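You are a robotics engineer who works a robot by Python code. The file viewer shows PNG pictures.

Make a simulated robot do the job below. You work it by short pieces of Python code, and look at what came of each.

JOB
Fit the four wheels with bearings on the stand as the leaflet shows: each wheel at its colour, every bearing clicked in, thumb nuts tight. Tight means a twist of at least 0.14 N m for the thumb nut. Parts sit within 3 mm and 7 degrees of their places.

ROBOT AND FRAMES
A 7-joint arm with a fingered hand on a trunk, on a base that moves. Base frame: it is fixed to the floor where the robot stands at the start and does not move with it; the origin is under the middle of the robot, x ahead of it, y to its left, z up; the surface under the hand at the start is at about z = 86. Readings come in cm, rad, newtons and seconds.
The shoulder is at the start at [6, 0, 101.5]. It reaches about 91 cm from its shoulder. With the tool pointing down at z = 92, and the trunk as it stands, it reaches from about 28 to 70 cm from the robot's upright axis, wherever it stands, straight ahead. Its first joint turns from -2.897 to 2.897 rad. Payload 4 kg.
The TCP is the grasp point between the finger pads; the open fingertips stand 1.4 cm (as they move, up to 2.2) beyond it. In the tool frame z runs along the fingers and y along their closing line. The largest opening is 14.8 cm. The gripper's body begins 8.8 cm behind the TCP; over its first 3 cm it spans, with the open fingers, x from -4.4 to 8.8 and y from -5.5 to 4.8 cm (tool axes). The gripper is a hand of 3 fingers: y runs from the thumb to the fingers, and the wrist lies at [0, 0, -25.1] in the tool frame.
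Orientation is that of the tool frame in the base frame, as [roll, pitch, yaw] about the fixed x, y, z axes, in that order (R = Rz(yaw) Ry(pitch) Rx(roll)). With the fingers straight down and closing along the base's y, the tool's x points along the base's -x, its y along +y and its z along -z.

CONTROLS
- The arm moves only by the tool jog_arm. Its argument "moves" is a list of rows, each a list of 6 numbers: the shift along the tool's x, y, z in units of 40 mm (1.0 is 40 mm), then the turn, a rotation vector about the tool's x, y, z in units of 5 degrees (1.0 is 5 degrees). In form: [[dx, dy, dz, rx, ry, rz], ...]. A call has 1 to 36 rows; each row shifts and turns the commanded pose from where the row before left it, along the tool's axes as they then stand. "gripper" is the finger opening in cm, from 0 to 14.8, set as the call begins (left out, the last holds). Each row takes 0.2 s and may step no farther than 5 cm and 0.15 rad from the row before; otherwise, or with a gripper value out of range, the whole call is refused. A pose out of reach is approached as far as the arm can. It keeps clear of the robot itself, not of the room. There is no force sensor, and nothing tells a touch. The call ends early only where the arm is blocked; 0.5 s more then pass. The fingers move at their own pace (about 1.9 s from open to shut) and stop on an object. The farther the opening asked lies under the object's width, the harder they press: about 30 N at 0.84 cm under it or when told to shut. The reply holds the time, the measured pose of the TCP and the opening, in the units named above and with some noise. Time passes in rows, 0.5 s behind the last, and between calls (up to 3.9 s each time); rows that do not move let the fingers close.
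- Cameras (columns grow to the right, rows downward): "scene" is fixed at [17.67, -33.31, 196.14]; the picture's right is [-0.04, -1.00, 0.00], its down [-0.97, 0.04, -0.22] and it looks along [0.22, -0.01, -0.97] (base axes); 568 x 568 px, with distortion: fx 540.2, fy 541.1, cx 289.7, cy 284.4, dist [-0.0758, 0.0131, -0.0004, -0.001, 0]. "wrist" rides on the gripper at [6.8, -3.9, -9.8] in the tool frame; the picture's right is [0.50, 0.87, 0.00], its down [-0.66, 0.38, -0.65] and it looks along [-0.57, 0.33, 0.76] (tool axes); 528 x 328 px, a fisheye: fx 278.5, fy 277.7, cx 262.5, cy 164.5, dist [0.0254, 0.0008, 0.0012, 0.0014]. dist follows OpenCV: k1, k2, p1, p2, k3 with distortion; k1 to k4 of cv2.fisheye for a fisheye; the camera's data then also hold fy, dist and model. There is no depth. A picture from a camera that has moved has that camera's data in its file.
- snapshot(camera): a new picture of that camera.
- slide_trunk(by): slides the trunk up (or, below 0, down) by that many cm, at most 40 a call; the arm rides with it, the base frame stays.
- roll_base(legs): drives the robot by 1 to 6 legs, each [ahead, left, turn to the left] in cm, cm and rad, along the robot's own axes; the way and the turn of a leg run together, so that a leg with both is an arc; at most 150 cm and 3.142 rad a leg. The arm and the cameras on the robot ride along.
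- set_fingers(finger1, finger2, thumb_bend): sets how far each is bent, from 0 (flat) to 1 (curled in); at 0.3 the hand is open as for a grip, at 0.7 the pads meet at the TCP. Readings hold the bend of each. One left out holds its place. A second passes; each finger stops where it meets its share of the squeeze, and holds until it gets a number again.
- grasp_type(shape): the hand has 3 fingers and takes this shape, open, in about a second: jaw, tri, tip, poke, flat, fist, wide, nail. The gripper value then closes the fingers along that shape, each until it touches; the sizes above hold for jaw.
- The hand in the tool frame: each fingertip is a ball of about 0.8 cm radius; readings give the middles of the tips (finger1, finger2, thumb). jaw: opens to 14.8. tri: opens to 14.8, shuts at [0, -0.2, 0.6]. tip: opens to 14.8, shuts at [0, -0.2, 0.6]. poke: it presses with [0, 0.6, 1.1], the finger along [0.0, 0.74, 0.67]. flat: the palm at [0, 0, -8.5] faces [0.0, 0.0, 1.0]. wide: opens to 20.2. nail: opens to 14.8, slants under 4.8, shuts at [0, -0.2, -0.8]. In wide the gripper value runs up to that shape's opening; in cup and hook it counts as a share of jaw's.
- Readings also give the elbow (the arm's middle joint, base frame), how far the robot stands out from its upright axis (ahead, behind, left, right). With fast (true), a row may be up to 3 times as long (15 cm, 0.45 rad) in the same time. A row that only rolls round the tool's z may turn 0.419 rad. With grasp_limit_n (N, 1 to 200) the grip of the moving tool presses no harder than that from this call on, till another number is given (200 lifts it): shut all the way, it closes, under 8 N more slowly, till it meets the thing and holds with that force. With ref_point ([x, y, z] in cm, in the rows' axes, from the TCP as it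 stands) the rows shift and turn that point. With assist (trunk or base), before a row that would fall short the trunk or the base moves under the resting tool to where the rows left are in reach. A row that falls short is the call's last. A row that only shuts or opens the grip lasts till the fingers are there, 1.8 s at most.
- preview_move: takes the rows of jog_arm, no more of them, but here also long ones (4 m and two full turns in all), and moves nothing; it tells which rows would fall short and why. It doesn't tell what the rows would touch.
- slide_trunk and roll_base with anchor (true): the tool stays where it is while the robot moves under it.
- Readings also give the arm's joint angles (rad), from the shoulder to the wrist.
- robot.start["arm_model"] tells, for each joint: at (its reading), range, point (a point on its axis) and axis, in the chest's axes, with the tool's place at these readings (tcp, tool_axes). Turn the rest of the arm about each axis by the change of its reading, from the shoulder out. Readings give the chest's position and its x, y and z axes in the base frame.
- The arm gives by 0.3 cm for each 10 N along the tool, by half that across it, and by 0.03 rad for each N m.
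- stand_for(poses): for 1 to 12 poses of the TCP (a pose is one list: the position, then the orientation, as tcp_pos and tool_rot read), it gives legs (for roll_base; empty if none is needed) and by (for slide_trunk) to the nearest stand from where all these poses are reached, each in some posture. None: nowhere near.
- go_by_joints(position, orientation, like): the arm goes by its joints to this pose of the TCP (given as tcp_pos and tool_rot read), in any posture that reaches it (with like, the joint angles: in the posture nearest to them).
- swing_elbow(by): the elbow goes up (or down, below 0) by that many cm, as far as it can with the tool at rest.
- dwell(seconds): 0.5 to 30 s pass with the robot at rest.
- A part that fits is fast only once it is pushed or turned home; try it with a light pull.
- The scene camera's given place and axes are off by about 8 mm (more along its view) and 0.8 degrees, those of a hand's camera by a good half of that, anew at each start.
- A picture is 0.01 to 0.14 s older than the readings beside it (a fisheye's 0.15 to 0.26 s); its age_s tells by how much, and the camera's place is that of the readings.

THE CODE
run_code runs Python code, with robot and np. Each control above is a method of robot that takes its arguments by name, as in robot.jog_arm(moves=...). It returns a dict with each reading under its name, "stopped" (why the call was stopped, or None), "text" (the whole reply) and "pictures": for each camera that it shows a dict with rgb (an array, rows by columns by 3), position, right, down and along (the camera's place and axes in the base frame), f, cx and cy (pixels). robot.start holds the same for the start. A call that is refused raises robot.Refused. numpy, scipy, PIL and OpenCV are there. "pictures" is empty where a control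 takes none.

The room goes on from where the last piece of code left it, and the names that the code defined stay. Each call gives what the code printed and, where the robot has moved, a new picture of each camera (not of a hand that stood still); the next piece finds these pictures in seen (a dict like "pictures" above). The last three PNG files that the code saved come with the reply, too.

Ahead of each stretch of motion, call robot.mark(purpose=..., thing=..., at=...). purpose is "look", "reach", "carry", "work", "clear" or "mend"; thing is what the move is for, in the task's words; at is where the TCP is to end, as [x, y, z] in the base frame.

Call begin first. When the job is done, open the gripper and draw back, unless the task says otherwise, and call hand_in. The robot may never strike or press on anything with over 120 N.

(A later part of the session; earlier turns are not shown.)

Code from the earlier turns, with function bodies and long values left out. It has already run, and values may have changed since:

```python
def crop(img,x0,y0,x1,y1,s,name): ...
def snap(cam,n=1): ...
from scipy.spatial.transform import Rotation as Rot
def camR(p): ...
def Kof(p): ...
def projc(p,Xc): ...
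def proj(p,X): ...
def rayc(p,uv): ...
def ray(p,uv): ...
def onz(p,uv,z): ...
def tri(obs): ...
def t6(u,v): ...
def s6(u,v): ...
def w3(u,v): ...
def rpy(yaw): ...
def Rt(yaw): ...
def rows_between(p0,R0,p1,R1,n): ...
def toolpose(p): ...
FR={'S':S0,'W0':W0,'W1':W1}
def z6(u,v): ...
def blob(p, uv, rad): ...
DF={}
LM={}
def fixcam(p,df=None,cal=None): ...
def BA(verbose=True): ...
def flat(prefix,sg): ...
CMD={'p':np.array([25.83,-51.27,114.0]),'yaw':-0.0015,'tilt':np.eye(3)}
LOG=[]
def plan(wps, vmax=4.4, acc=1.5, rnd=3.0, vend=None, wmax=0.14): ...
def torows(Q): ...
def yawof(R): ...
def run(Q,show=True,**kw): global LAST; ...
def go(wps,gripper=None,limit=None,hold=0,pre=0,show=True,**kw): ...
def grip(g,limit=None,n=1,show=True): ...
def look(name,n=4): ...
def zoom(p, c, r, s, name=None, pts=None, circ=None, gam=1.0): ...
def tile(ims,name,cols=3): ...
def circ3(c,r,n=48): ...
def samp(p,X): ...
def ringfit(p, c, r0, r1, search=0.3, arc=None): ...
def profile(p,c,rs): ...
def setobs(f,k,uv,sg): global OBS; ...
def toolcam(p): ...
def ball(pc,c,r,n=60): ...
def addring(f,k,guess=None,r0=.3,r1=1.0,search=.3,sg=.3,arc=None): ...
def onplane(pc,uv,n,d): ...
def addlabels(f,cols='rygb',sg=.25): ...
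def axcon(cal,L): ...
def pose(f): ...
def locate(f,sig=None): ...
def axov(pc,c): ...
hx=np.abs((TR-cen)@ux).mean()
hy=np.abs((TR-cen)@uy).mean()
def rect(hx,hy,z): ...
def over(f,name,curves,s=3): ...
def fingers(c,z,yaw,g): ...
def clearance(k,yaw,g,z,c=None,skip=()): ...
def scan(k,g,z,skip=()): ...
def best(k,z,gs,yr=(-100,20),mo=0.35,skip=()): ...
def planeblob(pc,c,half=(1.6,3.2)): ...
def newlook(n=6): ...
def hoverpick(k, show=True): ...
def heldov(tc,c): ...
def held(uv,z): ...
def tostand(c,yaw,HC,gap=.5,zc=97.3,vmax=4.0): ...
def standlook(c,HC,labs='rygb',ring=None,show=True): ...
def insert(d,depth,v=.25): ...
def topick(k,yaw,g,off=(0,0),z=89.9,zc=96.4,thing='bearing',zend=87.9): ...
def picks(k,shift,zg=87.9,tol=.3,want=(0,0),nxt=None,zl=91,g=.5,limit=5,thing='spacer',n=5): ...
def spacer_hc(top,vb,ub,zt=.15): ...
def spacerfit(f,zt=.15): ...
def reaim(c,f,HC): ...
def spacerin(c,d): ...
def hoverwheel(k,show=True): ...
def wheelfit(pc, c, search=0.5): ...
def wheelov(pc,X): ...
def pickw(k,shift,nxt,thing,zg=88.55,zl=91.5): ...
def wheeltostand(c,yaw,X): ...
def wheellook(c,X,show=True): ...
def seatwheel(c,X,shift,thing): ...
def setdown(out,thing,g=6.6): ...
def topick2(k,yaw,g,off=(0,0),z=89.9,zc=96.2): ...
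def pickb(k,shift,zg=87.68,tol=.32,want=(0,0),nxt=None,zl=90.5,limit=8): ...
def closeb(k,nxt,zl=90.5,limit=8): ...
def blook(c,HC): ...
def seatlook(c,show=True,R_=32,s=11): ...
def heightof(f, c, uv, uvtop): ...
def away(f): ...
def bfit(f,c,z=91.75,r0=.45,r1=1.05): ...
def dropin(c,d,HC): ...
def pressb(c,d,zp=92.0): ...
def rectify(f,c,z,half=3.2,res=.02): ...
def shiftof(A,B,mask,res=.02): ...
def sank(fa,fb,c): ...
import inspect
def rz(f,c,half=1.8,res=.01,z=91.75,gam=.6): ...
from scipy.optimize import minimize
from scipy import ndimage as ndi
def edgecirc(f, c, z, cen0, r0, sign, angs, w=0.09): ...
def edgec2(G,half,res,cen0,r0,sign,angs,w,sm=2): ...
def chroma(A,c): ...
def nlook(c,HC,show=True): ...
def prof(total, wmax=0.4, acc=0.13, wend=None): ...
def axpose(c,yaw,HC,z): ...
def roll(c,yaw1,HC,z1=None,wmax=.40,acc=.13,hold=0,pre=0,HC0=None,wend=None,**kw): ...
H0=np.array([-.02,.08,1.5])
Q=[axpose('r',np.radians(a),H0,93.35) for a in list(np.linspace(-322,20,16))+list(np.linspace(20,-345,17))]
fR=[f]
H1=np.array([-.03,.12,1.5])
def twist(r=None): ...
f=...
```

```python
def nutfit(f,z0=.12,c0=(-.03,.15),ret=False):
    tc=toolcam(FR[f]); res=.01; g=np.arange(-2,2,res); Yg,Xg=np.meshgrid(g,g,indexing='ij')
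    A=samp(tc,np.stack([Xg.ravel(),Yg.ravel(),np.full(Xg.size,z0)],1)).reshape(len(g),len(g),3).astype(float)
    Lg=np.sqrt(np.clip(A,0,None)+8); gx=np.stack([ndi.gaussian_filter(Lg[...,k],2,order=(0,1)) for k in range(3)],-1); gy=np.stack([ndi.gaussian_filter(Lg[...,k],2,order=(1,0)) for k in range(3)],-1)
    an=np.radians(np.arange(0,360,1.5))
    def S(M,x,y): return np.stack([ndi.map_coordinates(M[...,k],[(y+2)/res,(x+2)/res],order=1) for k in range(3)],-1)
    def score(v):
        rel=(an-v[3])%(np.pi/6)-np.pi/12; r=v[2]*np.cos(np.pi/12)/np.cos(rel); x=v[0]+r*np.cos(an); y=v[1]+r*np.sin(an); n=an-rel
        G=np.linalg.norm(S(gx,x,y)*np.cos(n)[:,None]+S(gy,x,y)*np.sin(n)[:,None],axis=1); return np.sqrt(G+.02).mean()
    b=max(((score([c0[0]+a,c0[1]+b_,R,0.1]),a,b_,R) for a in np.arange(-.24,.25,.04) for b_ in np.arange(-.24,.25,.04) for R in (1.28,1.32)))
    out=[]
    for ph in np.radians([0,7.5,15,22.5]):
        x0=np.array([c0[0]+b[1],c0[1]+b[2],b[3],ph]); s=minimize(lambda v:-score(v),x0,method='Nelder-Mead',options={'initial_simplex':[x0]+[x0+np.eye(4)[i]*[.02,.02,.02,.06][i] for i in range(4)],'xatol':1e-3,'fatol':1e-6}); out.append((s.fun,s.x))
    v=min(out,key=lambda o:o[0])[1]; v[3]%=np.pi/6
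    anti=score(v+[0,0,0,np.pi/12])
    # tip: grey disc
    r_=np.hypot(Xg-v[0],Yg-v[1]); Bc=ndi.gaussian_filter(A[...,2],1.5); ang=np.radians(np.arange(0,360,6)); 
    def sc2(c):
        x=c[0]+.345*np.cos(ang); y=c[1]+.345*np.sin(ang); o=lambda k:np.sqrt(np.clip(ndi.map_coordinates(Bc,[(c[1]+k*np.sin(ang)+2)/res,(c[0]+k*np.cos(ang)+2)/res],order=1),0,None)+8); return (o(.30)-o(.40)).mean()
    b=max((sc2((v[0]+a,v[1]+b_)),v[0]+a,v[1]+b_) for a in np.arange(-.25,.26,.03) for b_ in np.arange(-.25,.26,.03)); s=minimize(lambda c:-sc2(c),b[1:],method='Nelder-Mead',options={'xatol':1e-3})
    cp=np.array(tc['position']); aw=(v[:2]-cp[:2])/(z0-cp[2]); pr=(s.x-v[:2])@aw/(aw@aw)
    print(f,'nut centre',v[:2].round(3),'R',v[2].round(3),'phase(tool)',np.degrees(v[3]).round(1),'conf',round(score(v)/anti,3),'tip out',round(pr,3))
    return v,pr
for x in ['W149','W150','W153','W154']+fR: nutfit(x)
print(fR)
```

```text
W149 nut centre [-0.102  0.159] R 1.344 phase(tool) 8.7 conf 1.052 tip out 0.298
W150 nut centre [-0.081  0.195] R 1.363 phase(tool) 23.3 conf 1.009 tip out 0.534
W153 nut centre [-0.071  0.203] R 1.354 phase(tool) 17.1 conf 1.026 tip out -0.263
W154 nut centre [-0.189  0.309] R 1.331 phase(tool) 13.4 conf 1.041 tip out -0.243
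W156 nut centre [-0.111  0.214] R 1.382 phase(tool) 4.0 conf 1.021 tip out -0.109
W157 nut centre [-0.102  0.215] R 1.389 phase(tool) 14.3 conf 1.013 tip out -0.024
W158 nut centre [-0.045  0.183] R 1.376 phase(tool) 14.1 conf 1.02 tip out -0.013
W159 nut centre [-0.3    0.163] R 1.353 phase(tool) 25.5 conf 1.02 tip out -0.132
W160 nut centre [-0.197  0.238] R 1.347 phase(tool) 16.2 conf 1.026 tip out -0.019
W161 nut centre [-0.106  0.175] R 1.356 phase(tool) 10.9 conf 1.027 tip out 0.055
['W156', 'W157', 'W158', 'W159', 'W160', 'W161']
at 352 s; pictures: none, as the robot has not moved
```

```python
roll('r',np.radians(15),H0,z1=93.2,gripper=3.3,pre=1,wmax=.41,acc=.16)
f=newlook(8); fR.append(f); nutfit(f,.18); n0=len(fR)-1
for i,a in enumerate([-75,-165,-255,-340]):
    kw=dict(gripper=1.0,grasp_limit_n=10,pre=2) if i==0 else {}
    roll('r',np.radians(a),H1,z1=93.2-.03*(i+1),wmax=.40,**kw); f=newlook(8); fR.append(f); az,er=twist(); print('twist',round(az,1),round(er,1)); nutfit(f,.18)
    if az<-3 or er>5.5: break
tile([zoom(FR[x],(264,155),45,5,gam=.6) for x in fR[n0:]],'z.png')
```

```text
t=356.2 n=18 cmd [ 39.06 -43.32  93.2 ] yaw 15.0 | tcp-cmd [ 0.25 -0.15 -0.09] [2.2 1.6 5.8] 
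   gap 3.18 tips [[2.15, 1.06, 0.58], [-2.02, 1.17, 0.5], [0.04, -2.33, 0.45]] bend [0.62, 0.62, 0.61] q [0.054, 0.485, -0.658, 2.053, 0.435, 0.744, -2.822] chest [0.62, -20.9, 111.38] stopped None
W162 nut centre [-0.067  0.126] R 1.378 phase(tool) 5.4 conf 1.011 tip out 0.061
t=359.0 n=9 cmd [ 38.94 -43.24  93.17] yaw -75.0 | tcp-cmd [ 0.35 -0.2  -0.05] [-5.4 -3.1  4.4] 
   gap 2.46 tips [[1.68, 0.79, 0.52], [-1.29, 1.16, 0.56], [0.06, -1.79, 0.49]] bend [0.65, 0.65, 0.63] q [-0.202, 0.623, -1.0, 2.063, 0.716, 0.841, -1.489] chest [0.63, -20.71, 111.48] stopped None
twist -5.0 4.4
W163 nut centre [-0.078  0.053] R 1.364 phase(tool) 29.4 conf 1.011 tip out 0.03
at 359 s; pictures: scene, wrist, z.png
```

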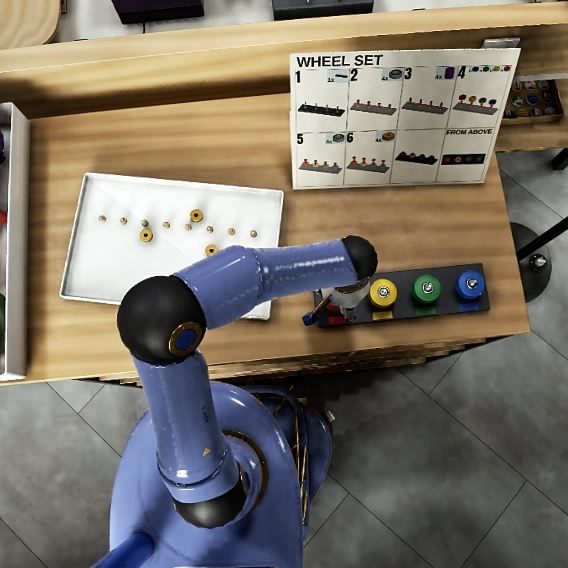

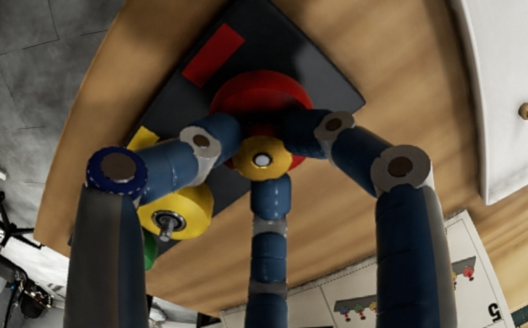

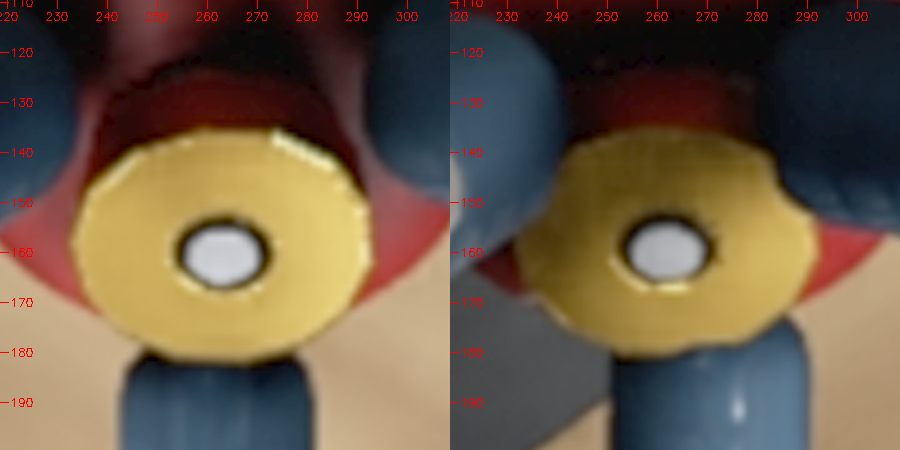

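```python
import cv2
fT=newlook(16); rT=LAST
robot.mark(purpose='clear',thing='thumb nut',at=[39.3,-43.3,96.4])
grip(3.3,n=2); fU=newlook(16); rU=LAST
print(np.array(rU['joint angles'])-rT['joint angles'])
tile([np.clip(FR[x]['rgb'],0,255).astype(np.uint8) for x in (fT,fU)],'z.png')
```

```text
t=360.5 n=2 cmd [ 38.94 -43.24  93.17] yaw -75.0 | tcp-cmd [ 0.15  0.01 -0.12] [-1.5 -2.1  2.4] 
   gap 3.37 tips [[2.0, 1.14, 0.48], [-1.91, 1.33, 0.49], [0.01, -2.33, 0.43]] bend [0.62, 0.62, 0.61] q [-0.204, 0.621, -1.0, 2.066, 0.716, 0.843, -1.487] chest [0.6, -20.67, 111.49] stopped None
[-0.002 -0.002  0.     0.003  0.     0.002  0.002]
at 361 s; pictures: scene, wrist, z.png
```

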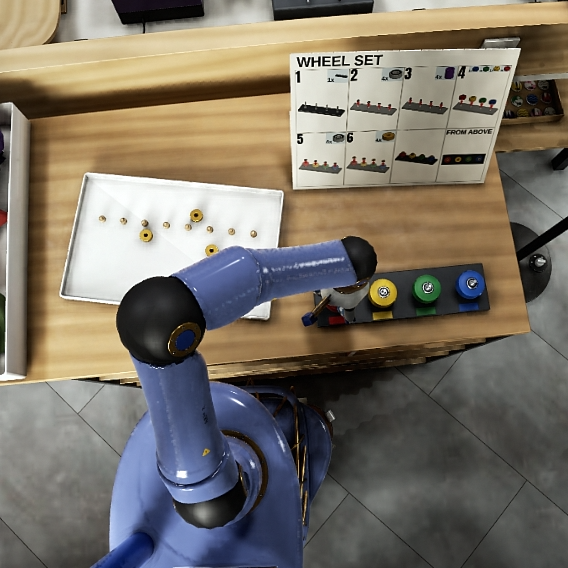

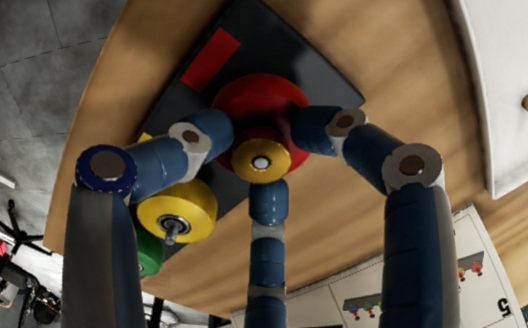

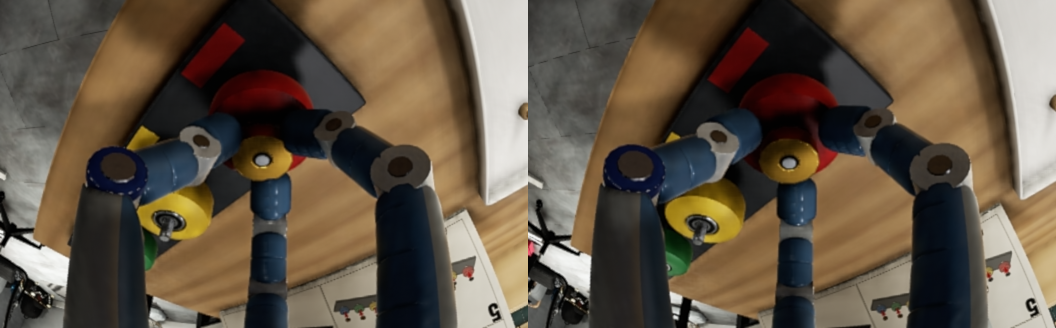

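```python
ps=fixcam(snap('scene',4)) if False else None
def handmask(f):
    M=np.zeros((328,528),np.uint8)
    for poly in ([(55,328),(65,140),(160,105),(245,90),(290,90),(370,100),(450,135),(470,328),(372,328),(368,200),(300,165),(300,328),(238,328),(232,165),(150,215),(148,328)],):
        cv2.fillPoly(M,[np.array(poly)],1)
    cv2.circle(M,(262,135),70,1,-1); return M
TAB=None
def springback(fa,fb,show=True):
    pa=fixcam(FR[fa],DF.get(fa)); g=lambda f:np.sqrt(np.clip(FR[f]['rgb'].astype(np.float32).mean(2),0,255))*16
    A,B=g(fa),g(fb); hp=lambda I:ndi.gaussian_filter(I,.7)-ndi.gaussian_filter(I,6); A,B=hp(A),hp(B)
    M=1-handmask(fa); M[:6]=0;M[-6:]=0;M[:,:6]=0;M[:,-6:]=0
    gy,gx=np.gradient(A); v,u=np.nonzero((np.hypot(gx,gy)>1.2)&(M>0)); uv=np.c_[u,v].astype(float)
    d=ray(pa,uv); C=np.array(pa['position']); X=C+d*((86.3-C[2])/np.minimum(d[:,2],-1e-3))[:,None]
    a=LM['ax_r_top'][:2]; e1=(LM['ax_b_top'][:2]-a); e1/=np.linalg.norm(e1); e2=np.array([-e1[1],e1[0]]); s1=(X[:,:2]-a)@e1; s2=(X[:,:2]-a)@e2
    ontab=(s2>-9.5)&(s2<24)&(s1<41)&(s1>-75); far=(s2<-11.5)|(s1>45); leaf=(s2>=24)&(s2<80)&(s1>-15)&(s1<45)
    near=np.min([np.linalg.norm(np.cross(np.r_[LM[f'ax_{c}_top'][:2],90.5]-C,d),axis=1) for c in 'rygb'],0)<3.3
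    X[far]=C+d[far]*110; X[leaf]=C+d[leaf]*((28-(C[:2]-a)@e2)/(d[leaf][:,:2]@e2))[:,None]; X[near]=C+d[near]*((91-C[2])/d[near][:,2])[:,None]
    k=ontab|far|leaf; X=X[k]; uv=uv[k]; va=A[v[k],u[k]]; t,_=pose(fa); Bs=ndi.spline_filter(B,3)
    def res(x):
        Xn=Rot.from_rotvec(-x[:3]/1000).apply(X-t-x[3:6]/10)+t; p=proj(pa,Xn); return x[6]*ndi.map_coordinates(Bs,[p[:,1],p[:,0]],order=3,prefilter=False,mode='nearest')-va
    from scipy.optimize import least_squares
    s=least_squares(res,np.r_[np.zeros(6),1],loss='soft_l1',f_scale=1.0,diff_step=None,x_scale=[1,1,1,.3,.3,.3,.05])
    cov=np.linalg.inv(s.jac.T@s.jac)*np.mean(s.fun**2)*6
    print(fa,fb,'n',k.sum(),'far',far.sum(),'rot mrad',s.x[:3].round(2),'shift mm',s.x[3:6].round(2),'+-',np.sqrt(np.diag(cov))[:3].round(2),'rms',np.sqrt(np.mean(res(np.r_[np.zeros(6),1])**2)).round(2),np.sqrt(np.mean(s.fun**2)).round(2))
    return s.x
x=springback(fT,fU); x=springback(fU,fT)
print(np.array(rT['tool_rot']),np.array(rU['tool_rot']))
```

```text
W164 W165 n 39633 far 11148 rot mrad [  0.14   0.03 -44.67] shift mm [-0.64  1.84  0.05] +- [0.18 0.42 0.18] rms 23.73 6.72
W165 W164 n 38981 far 10700 rot mrad [-0.27 -0.35 44.72] shift mm [ 0.68 -1.83 -0.08] +- [0.26 0.53 0.24] rms 24.01 8.76
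[3.14  0.006 1.837] [3.14  0.002 1.835]
at 361 s; pictures: none, as the robot has not moved
```

```python
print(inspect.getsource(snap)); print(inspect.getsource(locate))
for x in ['W160','W161','W162','W163','W164','W165']:
    print(x,{k:v for k,v in FR[x].items() if k in('age_s','clock','time')}, FR[x]['read']['clock'])
print(rT['pictures']['wrist'].keys(), rT['pictures']['wrist'].get('age_s'))
springback('W163','W164')
for x in ['W150','W153','W157','W158','W159','W160','W161','W162','W163','W164','W165']:
    pc=fixcam(FR[x]); t,R=pose(x); o=[]
    for l in 'ry':
        uv=proj(pc,LM['lab_'+l])[0]
        if 5<uv[0]<523 and 3<uv[1]<320:
            try:
                P,uv2,a,e=planeblob(pc,LM['lab_'+l]); o.append((l,(P-LM['lab_'+l]).round(2).tolist(),round(a,1),e))
            except Exception as ex: pass
    print(x,round(np.degrees(FR[x]['cmd'][1])),o)
```

```text
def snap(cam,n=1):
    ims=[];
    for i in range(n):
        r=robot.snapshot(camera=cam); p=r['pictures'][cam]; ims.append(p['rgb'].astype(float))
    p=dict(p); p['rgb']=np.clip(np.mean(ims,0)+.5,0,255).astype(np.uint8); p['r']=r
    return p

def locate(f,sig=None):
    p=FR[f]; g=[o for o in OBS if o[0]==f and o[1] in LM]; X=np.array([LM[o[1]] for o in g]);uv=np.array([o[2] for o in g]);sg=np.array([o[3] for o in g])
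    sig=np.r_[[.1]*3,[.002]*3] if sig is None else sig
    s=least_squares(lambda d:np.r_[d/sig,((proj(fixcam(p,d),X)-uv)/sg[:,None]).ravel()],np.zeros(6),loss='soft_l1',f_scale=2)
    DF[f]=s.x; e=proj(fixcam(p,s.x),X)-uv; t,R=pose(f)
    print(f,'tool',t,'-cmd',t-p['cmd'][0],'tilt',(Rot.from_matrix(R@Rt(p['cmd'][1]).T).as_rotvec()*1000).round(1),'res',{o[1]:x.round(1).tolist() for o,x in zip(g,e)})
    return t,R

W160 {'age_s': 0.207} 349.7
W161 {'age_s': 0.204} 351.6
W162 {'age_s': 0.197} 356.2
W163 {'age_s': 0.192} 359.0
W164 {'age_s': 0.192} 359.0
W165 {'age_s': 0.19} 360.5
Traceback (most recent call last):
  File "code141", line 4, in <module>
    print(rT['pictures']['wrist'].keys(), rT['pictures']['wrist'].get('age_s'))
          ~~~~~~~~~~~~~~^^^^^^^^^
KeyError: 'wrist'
at 361 s; pictures: none, as the robot has not moved
```

```python
springback('W163','W164')
for x in ['W150','W153','W157','W158','W159','W160','W161','W162','W163','W164','W165']:
    pc=fixcam(FR[x]); t,R=pose(x); o=[]
    for l in 'ry':
        uv=proj(pc,LM['lab_'+l])[0]
        if 5<uv[0]<523 and 3<uv[1]<320:
            try:
                P,uv2,a,e=planeblob(pc,LM['lab_'+l]); o.append((l,(P-LM['lab_'+l]).round(2).tolist(),round(a,1),e))
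            except Exception as ex: pass
    print(x,round(np.degrees(FR[x]['cmd'][1])),FR[x]['r']['clock'],o)
print(FR['W164']['r']['text']); print(FR['W165']['r']['text'])
```

```text
W163 W164 n 39419 far 11097 rot mrad [-0. -0. -0.] shift mm [ 0.  0. -0.] +- [0.   0.01 0.  ] rms 0.29 0.23
Traceback (most recent call last):
  File "code142", line 10, in <module>
    print(x,round(np.degrees(FR[x]['cmd'][1])),FR[x]['r']['clock'],o)
                                               ~~~~~~~~~~^^^^^^^^^
KeyError: 'clock'
at 361 s; pictures: none, as the robot has not moved
```

```python
for x in ['W150','W153','W157','W158','W159','W160','W161','W162','W163','W164','W165']:
    pc=fixcam(FR[x]); t,R=pose(x); o=[]
    for l in 'ry':
        uv=proj(pc,LM['lab_'+l])[0]
        if 5<uv[0]<523 and 3<uv[1]<320:
            try:
                P,uv2,a,e=planeblob(pc,LM['lab_'+l]); o.append((l,(P-LM['lab_'+l]).round(2).tolist(),round(a,1),e))
            except Exception as ex: pass
    print(x,round(np.degrees(FR[x]['cmd'][1])),o)
print(FR['W164']['r']['text']); print(FR['W165']['r']['text'])
def ovl(f):
    pc=fixcam(FR[f]); im=cv2.resize(FR[f]['rgb'],None,fx=2,fy=2,interpolation=cv2.INTER_CUBIC).copy()
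    for c in 'rygb':
        for P in (circ3(LM[f'ax_{c}_top'],.35),circ3(np.r_[LM[f'ax_{c}_top'][:2],91.7],1.1),LM['lab_'+c][None]):
            for u,v in proj(pc,P): cv2.circle(im,(int(u*2+.5),int(v*2+.5)),1,(255,0,255),-1)
    for u,v in proj(pc,rect(hx-.12,hy-.12,87.8)): cv2.circle(im,(int(u*2+.5),int(v*2+.5)),1,(255,0,0),-1)
    return im
tile([ovl(x) for x in ('W164','W165')],'z.png',cols=1)
```

```text
W150 3 [('r', [-0.13, -0.03, 0.0], np.float64(6.0), np.False_)]
W153 3 [('r', [-0.16, -0.1, 0.0], np.float64(6.0), np.False_)]
W157 -340 [('r', [-0.04, -0.09, 0.0], np.float64(6.1), np.False_)]
W158 15 [('r', [-0.03, -0.41, 0.0], np.float64(6.2), np.False_)]
W159 -105 [('r', [0.06, 0.11, 0.0], np.float64(6.2), np.False_), ('y', [-0.31, -0.94, 0.0], np.float64(3.6), np.False_)]
W160 -225 [('r', [-0.04, 1.35, 0.0], np.float64(7.1), np.False_), ('y', [0.18, 0.31, 0.0], np.float64(9.5), np.False_)]
W161 -340 [('r', [-0.02, 0.21, 0.0], np.float64(6.2), np.False_)]
W162 15 [('r', [-0.03, -0.44, 0.0], np.float64(6.2), np.False_)]
W163 -75 [('r', [-0.07, 0.16, 0.0], np.float64(6.1), np.False_), ('y', [0.97, -0.31, 0.0], np.float64(6.3), np.False_)]
W164 -75 [('r', [-0.07, 0.16, 0.0], np.float64(6.1), np.False_), ('y', [0.96, -0.35, 0.0], np.float64(6.4), np.False_)]
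W165 -75 [('r', [0.11, -0.02, 0.0], np.float64(6.1), np.False_), ('y', [0.65, -0.47, 0.0], np.float64(10.4), np.False_)]
taken
taken
at 361 s; pictures: z.png
```

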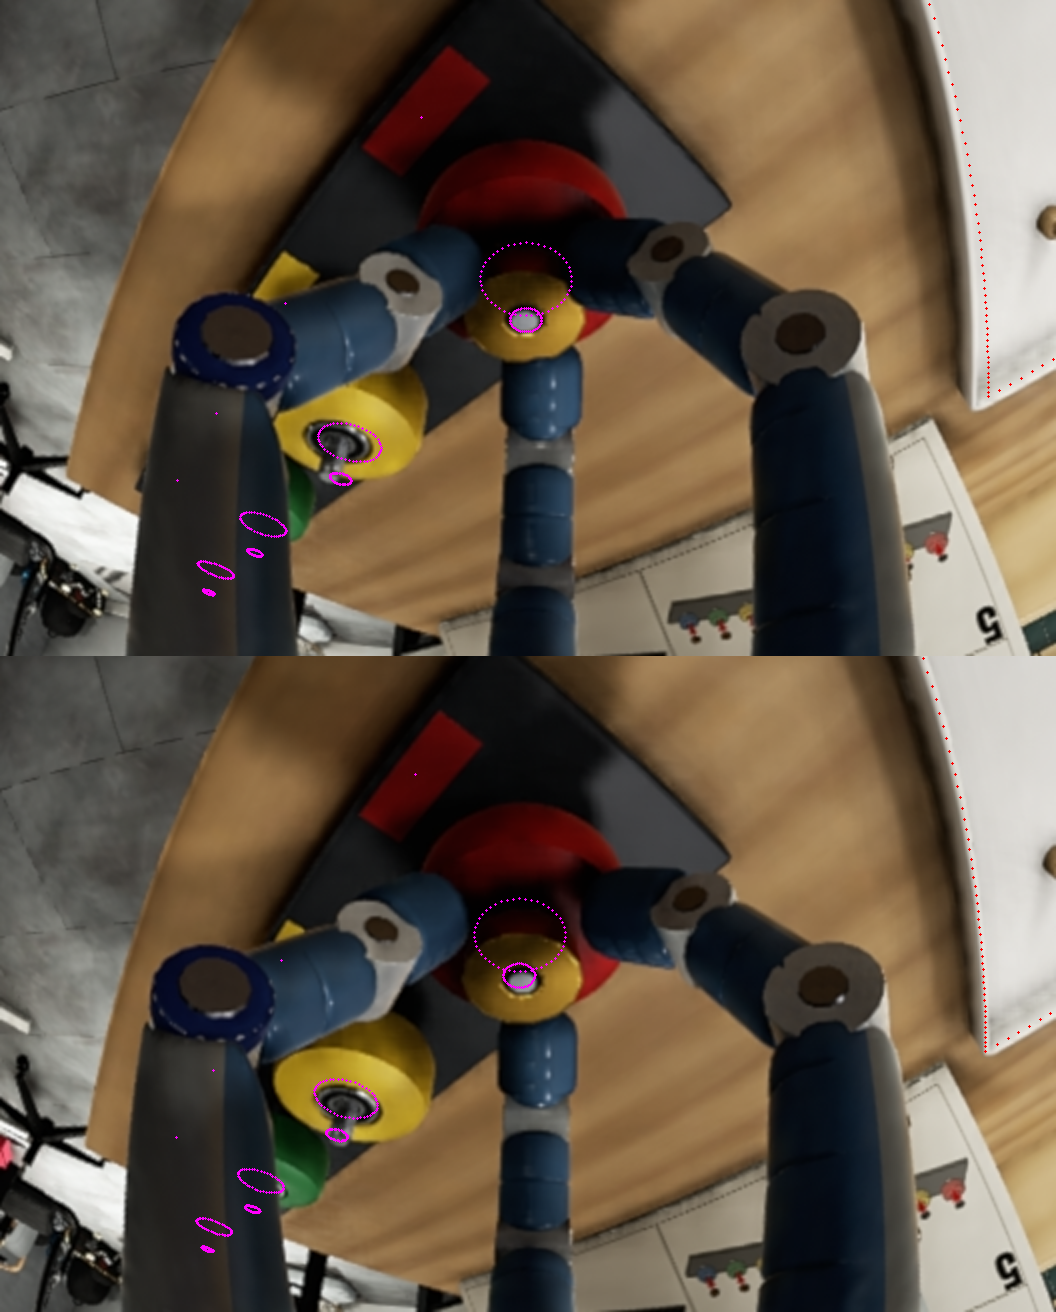

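```python
robot.mark(purpose='work',thing='thumb nut',at=[39.3,-43.3,93.15])
v,pr=nutfit('W165',.18)
OFFS=np.array([.22,-.04,0])
print(axpose('r',CMD['yaw'],H1,93.17),CMD['p'])
roll('r',np.radians(-97),np.array([-.03,.1,0]),z1=93.14,wmax=.1,acc=.06,gripper=1.0,grasp_limit_n=20,pre=2,hold=2)
fT=newlook(16); rT=LAST; print(twist()); nutfit(fT,.18)
def rnut(f,z0=.18,half=2.2,res=.008,gam=.6,base=True):
    tc=toolcam(FR[f]); g=np.arange(-half,half,res); Yg,Xg=np.meshgrid(g,g,indexing='ij'); P=np.stack([Xg.ravel(),Yg.ravel(),np.zeros(Xg.size)],1)
    if base: P=np.stack([-Yg.ravel(),-Xg.ravel(),np.zeros(Xg.size)],1)@Rt(FR[f]['cmd'][1])
    P[:,2]=z0; A=samp(tc,P).reshape(len(g),len(g),3); return (255*(np.clip(A,0,255)/255)**gam).astype(np.uint8)
tile([rnut(x) for x in ('W165',fT)],'z.png')
```

```text
W165 nut centre [-0.25   0.097] R 1.388 phase(tool) 2.4 conf 1.007 tip out 0.023
[ 38.956 -43.264  93.17   -1.309] [ 38.936 -43.244  93.17 ]
t=363.3 n=9 cmd [ 38.98 -43.22  93.14] yaw -97.0 | tcp-cmd [ 0.15 -0.04 -0.1 ] [-1.8  1.8 10.4] 
   gap 2.19 tips [[1.68, 0.34, 0.57], [-1.34, 1.1, 0.53], [0.03, -1.88, 0.54]] bend [0.66, 0.65, 0.64] q [-0.258, 0.686, -1.084, 2.059, 0.796, 0.895, -1.173] chest [0.56, -20.74, 111.52] stopped None
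(np.float64(-9.009052926885582), np.float64(10.375122538772889))
W166 nut centre [-0.242  0.137] R 1.362 phase(tool) 28.2 conf 1.019 tip out -0.109
at 363 s; pictures: scene, wrist, z.png
```

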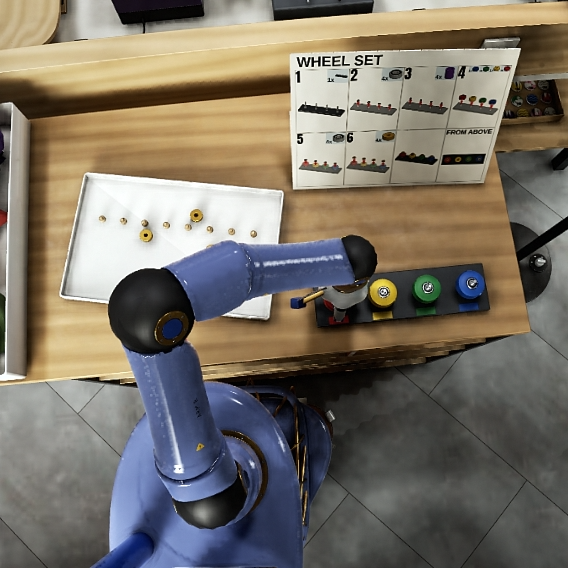

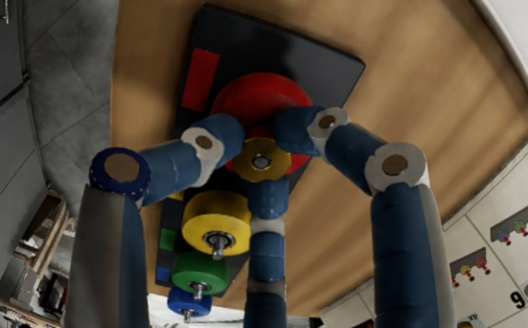

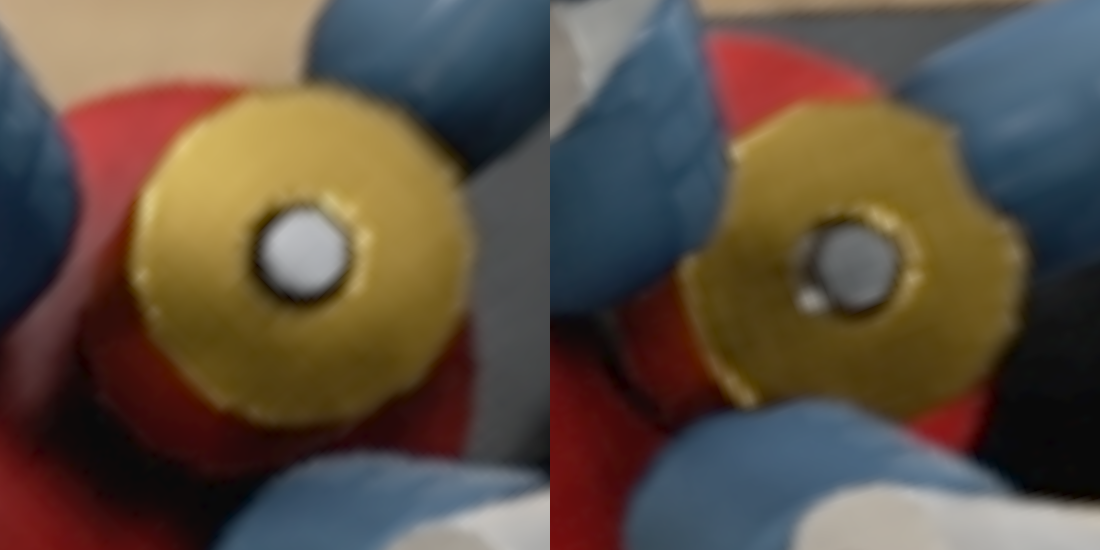

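```python
robot.mark(purpose='clear',thing='thumb nut',at=[39.3,-43.3,96.4])
grip(3.7,n=2); fU=newlook(16); rU=LAST
print(np.array(rU['joint angles'])-rT['joint angles'],twist())
x=springback(fT,fU); nutfit(fU,.18)
tile([rnut(x) for x in ('W165',fU)],'z.png'); tile([ovl(fU)],'z2.png')
```

```text
t=365.0 n=2 cmd [ 38.98 -43.22  93.14] yaw -97.0 | tcp-cmd [ 0.25  0.07 -0.05] [-1.1 -0.5  3.4] 
   gap 3.85 tips [[2.27, 1.36, 0.6], [-2.38, 1.35, 0.62], [0.0, -2.68, 0.59]] bend [0.6, 0.6, 0.6] q [-0.255, 0.688, -1.082, 2.061, 0.801, 0.894, -1.171] chest [0.59, -20.75, 111.52] stopped None
[ 0.003  0.002  0.002  0.002  0.005 -0.001  0.002] (np.float64(0.4545169418211721), np.float64(3.3770167912714752))
W166 W167 n 40893 far 13388 rot mrad [ 0.74 -1.6  -5.42] shift mm [ 0.09  0.13 -1.32] +- [0.21 0.2  0.14] rms 11.56 5.91
W167 nut centre [-0.308  0.138] R 1.429 phase(tool) 18.4 conf 1.007 tip out 0.008
at 365 s; pictures: scene, wrist, z.png, z2.png
```

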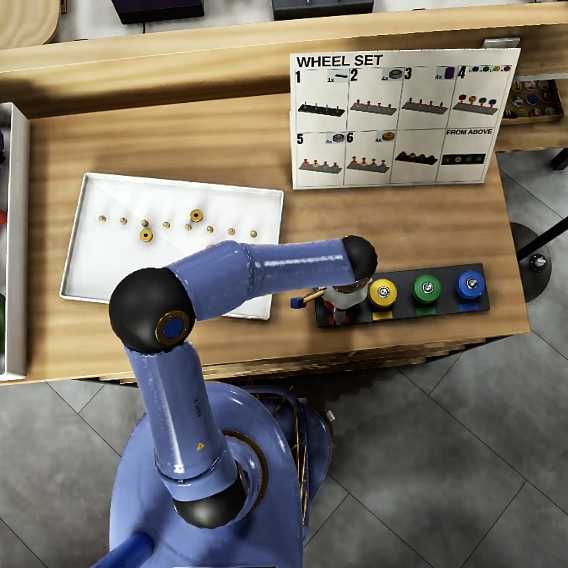

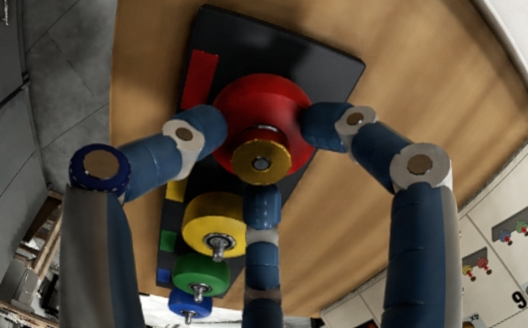

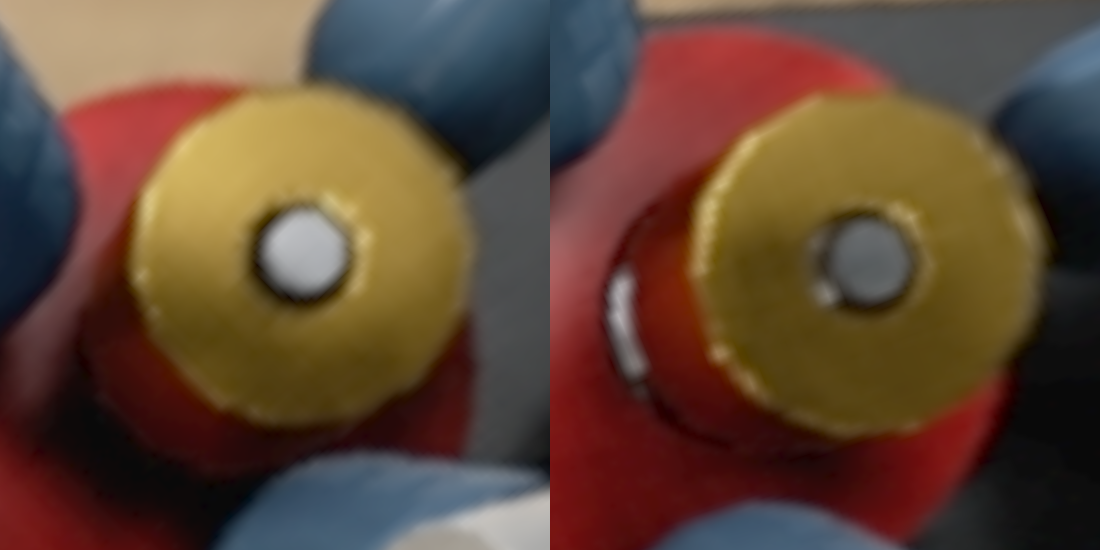

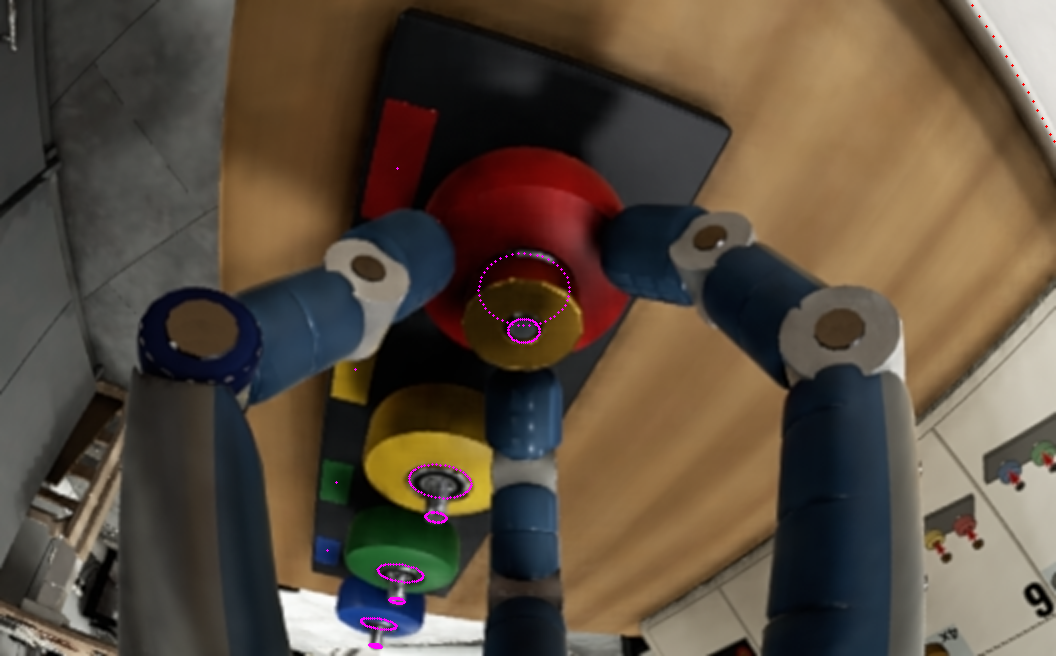

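```python
robot.mark(purpose='work',thing='thumb nut',at=[39.3,-43.3,93.15])
OFFS=np.array([.22,.03,0])
roll('r',np.radians(-128),np.array([-.03,.08,0]),z1=93.14,wmax=.13,acc=.07,gripper=1.0,grasp_limit_n=28,pre=2,hold=1)
fT=newlook(16); rT=LAST; print(twist())
```

```text
t=367.9 n=9 cmd [ 39.03 -43.26  93.14] yaw -128.0 | tcp-cmd [ 0.36  0.18 -0.09] [-2.6 -0.   5.4] 
   gap 2.49 tips [[1.44, 0.29, 0.33], [-1.14, 1.42, 0.35], [0.01, -1.71, 0.44]] bend [0.68, 0.65, 0.63] q [-0.318, 0.768, -1.183, 2.061, 0.901, 0.962, -0.703] chest [0.63, -20.82, 111.64] stopped None
(np.float64(-13.173475444132244), np.float64(5.430378659409431))
at 368 s; pictures: scene, wrist
```

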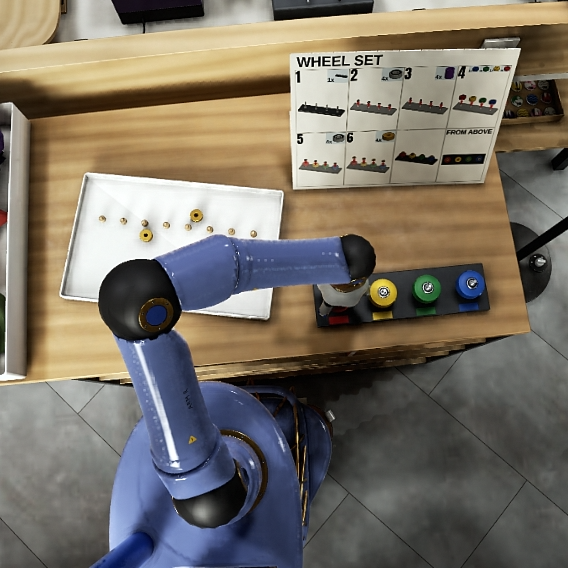

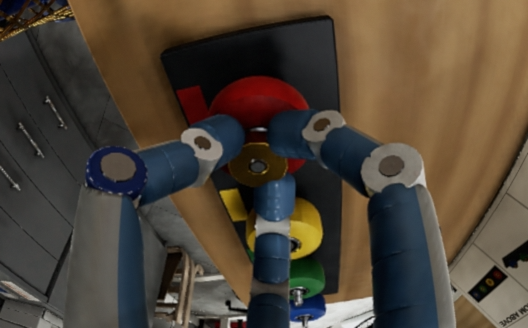

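```python
robot.mark(purpose='clear',thing='thumb nut',at=[39.3,-43.3,96.4])
grip(3.7,n=2); fU=newlook(16); rU=LAST
print(np.array(rU['joint angles'])-rT['joint angles'],twist())
x=springback(fT,fU)
tile([rnut(x,gam=.5) for x in ('W167',fT,fU)],'z.png'); tile([ovl(fU)],'z2.png')
```

```text
t=369.6 n=2 cmd [ 39.03 -43.26  93.14] yaw -128.0 | tcp-cmd [ 0.19 -0.08 -0.03] [-1.8 -0.6  1.4] 
   gap 3.79 tips [[2.27, 1.36, 0.62], [-2.42, 1.27, 0.62], [0.09, -2.75, 0.65]] bend [0.6, 0.6, 0.6] q [-0.314, 0.768, -1.183, 2.065, 0.901, 0.96, -0.705] chest [0.62, -20.76, 111.58] stopped None
[ 0.004  0.     0.     0.004  0.    -0.002 -0.002] (np.float64(1.7036324999297665), np.float64(1.4295848686622739))
W168 W169 n 34386 far 17056 rot mrad [ 0.71  0.45 -7.43] shift mm [-2.42 -1.39 -0.3 ] +- [0.25 0.15 0.18] rms 17.73 6.35
at 370 s; pictures: scene, wrist, z.png, z2.png
```

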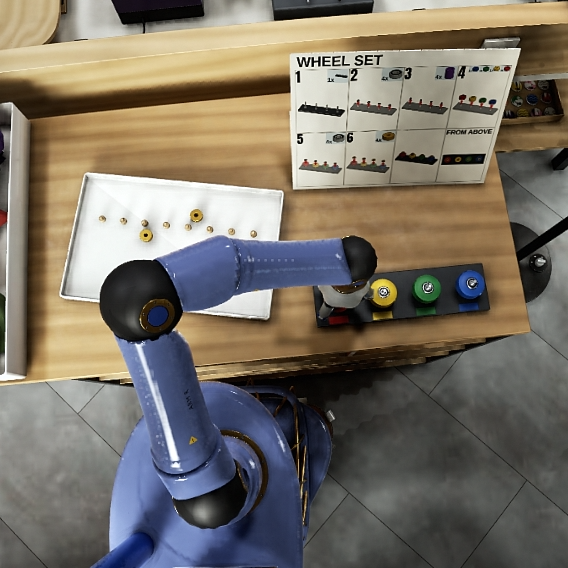

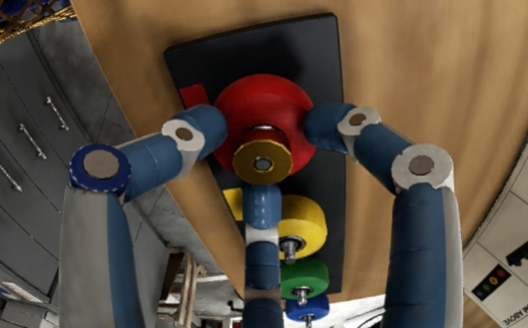

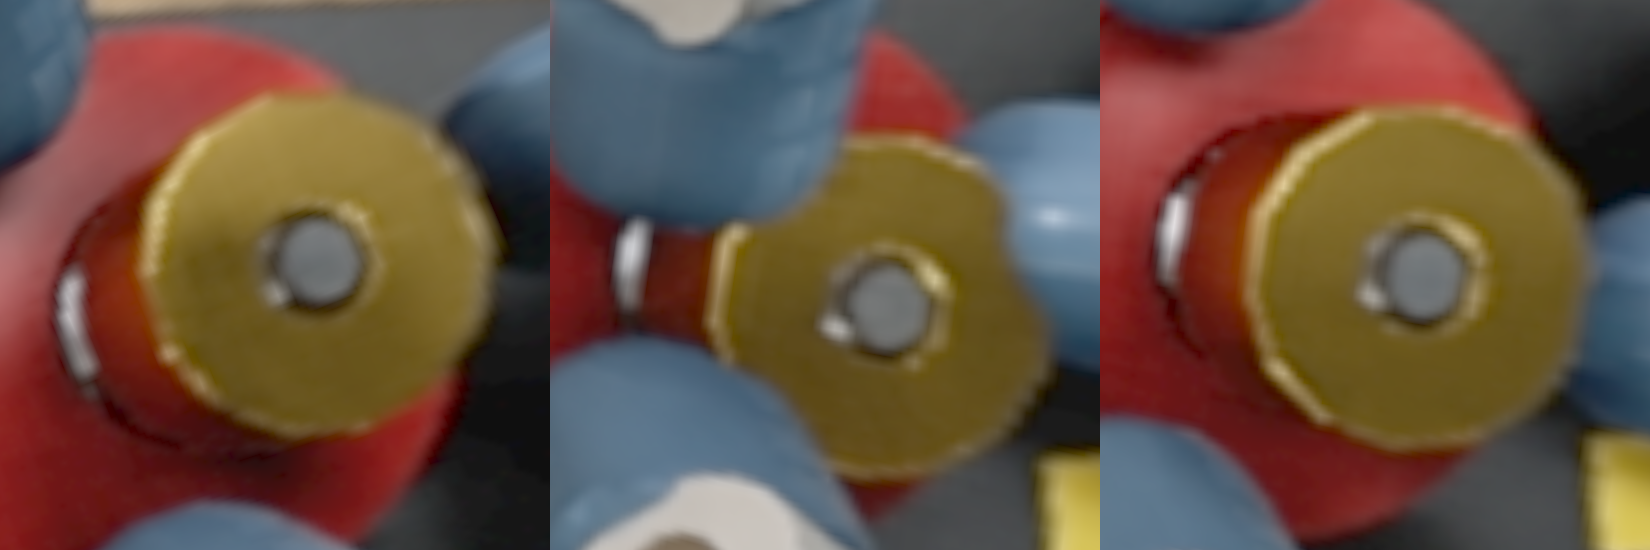

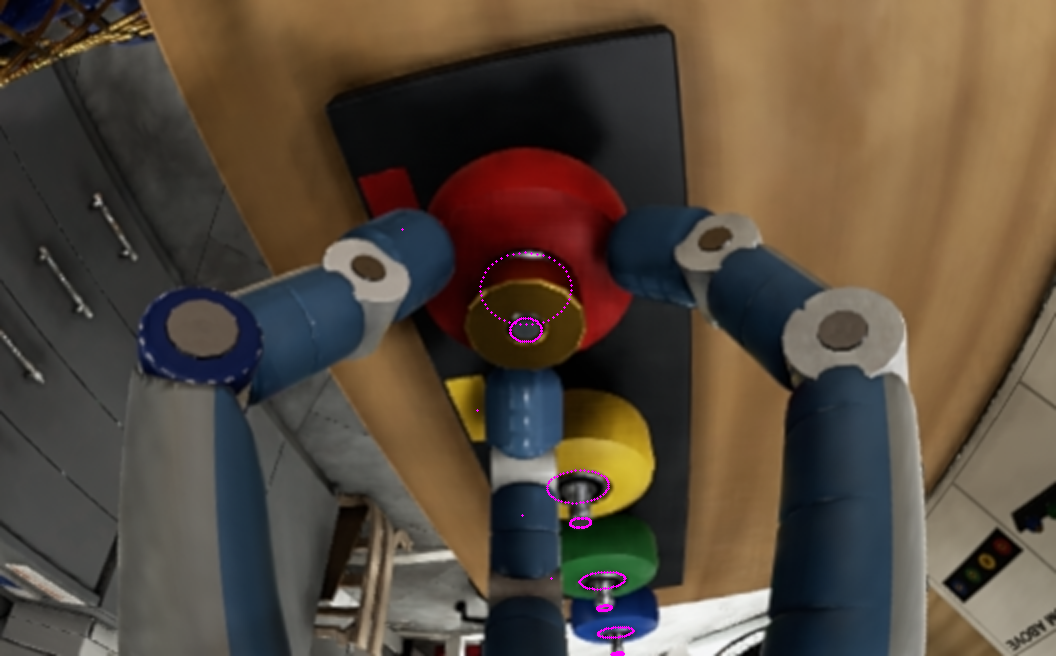

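```python
for i,(p,y,r) in enumerate(LOG):
    e=np.array(r['tcp_pos'])-p
    if abs(e[2])>.4 and p[1]<-40:
        Rm=Rot.from_euler('xyz',r['tool_rot']).as_matrix(); er=Rot.from_matrix(Rm@Rt(y).T).as_rotvec()*1000
        a=p[:2]-[6.4,-20.6]; a/=np.linalg.norm(a); b=np.array([-a[1],a[0]])
        print(r['clock'],p.round(1),'e',e.round(2),'tilt about radial/perp/z',round(er[:2]@a,1),round(er[:2]@b,1),round(er[2],1),'chest',r['chest position'])
AM=robot.start['arm_model']
def fkJ(q):
    R=np.eye(3); t=np.zeros(3); ax=[];pt=[]
    for j in range(7):
        a=R@np.array(AM['axis'][j]); p=R@np.array(AM['point'][j])+t; ax.append(a); pt.append(p)
        Rj=Rot.from_rotvec(a*(q[j]-AM['at'][j])).as_matrix(); R=Rj@R; t=Rj@(t-p)+p
    tcp=R@np.array(AM['tcp'])+t
    return tcp,np.array([np.r_[np.cross(a,tcp-p)/100,a] for a,p in zip(ax,pt)]).T
tcp,J=fkJ(rU['joint angles']); print(J.round(2))
```

```text
144.9 [ 38.8 -43.2  90. ] e [ 0.21 -0.06  0.94] tilt about radial/perp/z -3.0 -7.6 4.8 chest [0.51, -20.72, 111.48]
165.3 [ 39.2 -52.4  89.8] e [0.35 0.1  0.96] tilt about radial/perp/z 3.5 -7.0 4.8 chest [0.52, -20.73, 111.64]
186.6 [ 39.8 -61.2  89.9] e [ 0.42 -0.09  0.81] tilt about radial/perp/z 0.7 -11.1 -2.7 chest [0.51, -20.67, 111.46]
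205.9 [ 40.7 -70.2  90. ] e [ 0.37 -0.08  1.02] tilt about radial/perp/z -0.6 -6.0 0.3 chest [0.47, -20.7, 111.42]
237.8 [ 38.9 -43.2  92. ] e [ 0.25 -0.06  1.18] tilt about radial/perp/z 4.6 -5.9 3.8 chest [0.34, -20.69, 111.64]
258.3 [ 39.5 -52.3  92. ] e [ 0.36 -0.04  1.23] tilt about radial/perp/z 5.3 -9.8 5.0 chest [0.49, -20.61, 111.47]
280.1 [ 40.  -61.2  92. ] e [0.4  0.01 1.04] tilt about radial/perp/z -2.3 -8.8 4.3 chest [0.5, -20.67, 111.6]
309.5 [ 40.6 -70.2  92. ] e [ 0.36 -0.18  1.1 ] tilt about radial/perp/z 3.7 -15.0 3.4 chest [0.39, -20.56, 111.56]
[[-0.22 -0.18  0.12 -0.41  0.2  -0.05 -0.  ]
 [-0.33 -0.06  0.36  0.16  0.04  0.25 -0.  ]
 [-0.   -0.24 -0.22 -0.19 -0.   -0.    0.  ]
 [ 0.   -0.31  0.66  0.52  0.17  0.98 -0.  ]
 [ 0.    0.95  0.21  0.57 -0.8   0.2  -0.  ]
 [-1.    0.    0.72 -0.64 -0.57 -0.   -1.  ]]
at 370 s; pictures: none, as the robot has not moved
```

```python
def nutphase(f,z0=.18,N=14,c0=(-.1,.12),show=False):
    tc=toolcam(FR[f]); res=.01; g=np.arange(-2.2,2.2,res); Yg,Xg=np.meshgrid(g,g,indexing='ij')
    A=samp(tc,np.stack([Xg.ravel(),Yg.ravel(),np.full(Xg.size,z0)],1)).reshape(len(g),len(g),3).astype(float)
    Gc=ndi.gaussian_filter(np.sqrt(np.clip(A[...,1],0,None)+5),1.2); Yc=ndi.gaussian_filter((A[...,1]-A[...,2])/(A.sum(2)+30),1.2)
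    an=np.radians(np.arange(0,360,1.)); c=np.array(c0,float); R=1.35; rr=np.arange(-.3,.3,.005)
    for it in range(5):
        w=.3 if it<2 else .12; rr=np.arange(-w,w,.005)
        x=c[0]+(R+rr)[None]*np.cos(an)[:,None]; y=c[1]+(R+rr)[None]*np.sin(an)[:,None]
        P=ndi.map_coordinates(Yc,[(y+2.2)/res,(x+2.2)/res],order=1); G=-ndi.gaussian_filter1d(P,4,axis=1,order=1); i=G.argmax(1); s=G.max(1)
        W_=np.clip(G-.6*s[:,None],0,None); r=R+(W_*rr).sum(1)/(W_.sum(1)+1e-12); wt=np.clip(s/np.percentile(s,70),0,1)**2
        B=np.c_[np.ones_like(an),np.cos(an),np.sin(an)]
        for k in range(4):
            co=np.linalg.lstsq(B*wt[:,None],r*wt,rcond=None)[0]; e=r-B@co; wt=np.clip(s/np.percentile(s,70),0,1)**2/(1+(e/.05)**2)
        c+=co[1:]; R=co[0]
    e=e-ndi.gaussian_filter1d(e*wt,12,mode='wrap')/ndi.gaussian_filter1d(wt,12,mode='wrap')
    amp={n:(wt*e*np.exp(1j*n*an)).sum()/wt.sum()*2 for n in (10,12,13,14,15,16)}
    ph=np.degrees(np.angle(amp[N]))/N; yaw=np.degrees(FR[f]['cmd'][1])
    print(f,'c',c.round(3),'R',round(R,3),{n:round(abs(a)*10,2) for n,a in amp.items()},'phase tool',round(ph%(360/N),1),'clockwise in base',round((ph-yaw)%(360/N),1))
    return c
for x in ['W147','W156','W157','W158','W161','W162','W165','W167','W169']: nutphase(x)
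```

```text
W147 c [-0.03  -0.006] R 1.297 {10: np.float64(0.05), 12: np.float64(0.05), 13: np.float64(0.06), 14: np.float64(0.1), 15: np.float64(0.02), 16: np.float64(0.02)} phase tool 12.1 clockwise in base 15.7
W156 c [-0.196  0.292] R 1.469 {10: np.float64(0.03), 12: np.float64(0.06), 13: np.float64(0.01), 14: np.float64(0.11), 15: np.float64(0.05), 16: np.float64(0.08)} phase tool 13.2 clockwise in base 23.9
W157 c [-0.14   0.305] R 1.458 {10: np.float64(0.01), 12: np.float64(0.08), 13: np.float64(0.05), 14: np.float64(0.1), 15: np.float64(0.04), 16: np.float64(0.05)} phase tool 5.6 clockwise in base 11.3
W158 c [-0.131  0.27 ] R 1.47 {10: np.float64(0.04), 12: np.float64(0.05), 13: np.float64(0.02), 14: np.float64(0.13), 15: np.float64(0.05), 16: np.float64(0.07)} phase tool 23.3 clockwise in base 8.3
W161 c [-0.153  0.25 ] R 1.434 {10: np.float64(0.07), 12: np.float64(0.01), 13: np.float64(0.07), 14: np.float64(0.14), 15: np.float64(0.1), 16: np.float64(0.04)} phase tool 24.0 clockwise in base 4.0
W162 c [-0.102  0.174] R 1.454 {10: np.float64(0.05), 12: np.float64(0.06), 13: np.float64(0.01), 14: np.float64(0.13), 15: np.float64(0.06), 16: np.float64(0.07)} phase tool 14.1 clockwise in base 24.9
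W165 c [-0.257  0.117] R 1.41 {10: np.float64(0.02), 12: np.float64(0.02), 13: np.float64(0.03), 14: np.float64(0.13), 15: np.float64(0.05), 16: np.float64(0.02)} phase tool 10.5 clockwise in base 8.3
W167 c [-0.315  0.168] R 1.454 {10: np.float64(0.05), 12: np.float64(0.02), 13: np.float64(0.04), 14: np.float64(0.1), 15: np.float64(0.03), 16: np.float64(0.05)} phase tool 14.3 clockwise in base 8.4
W169 c [-0.248  0.19 ] R 1.419 {10: np.float64(0.05), 12: np.float64(0.03), 13: np.float64(0.06), 14: np.float64(0.08), 15: np.float64(0.07), 16: np.float64(0.03)} phase tool 9.9 clockwise in base 9.4
at 370 s; pictures: none, as the robot has not moved
```

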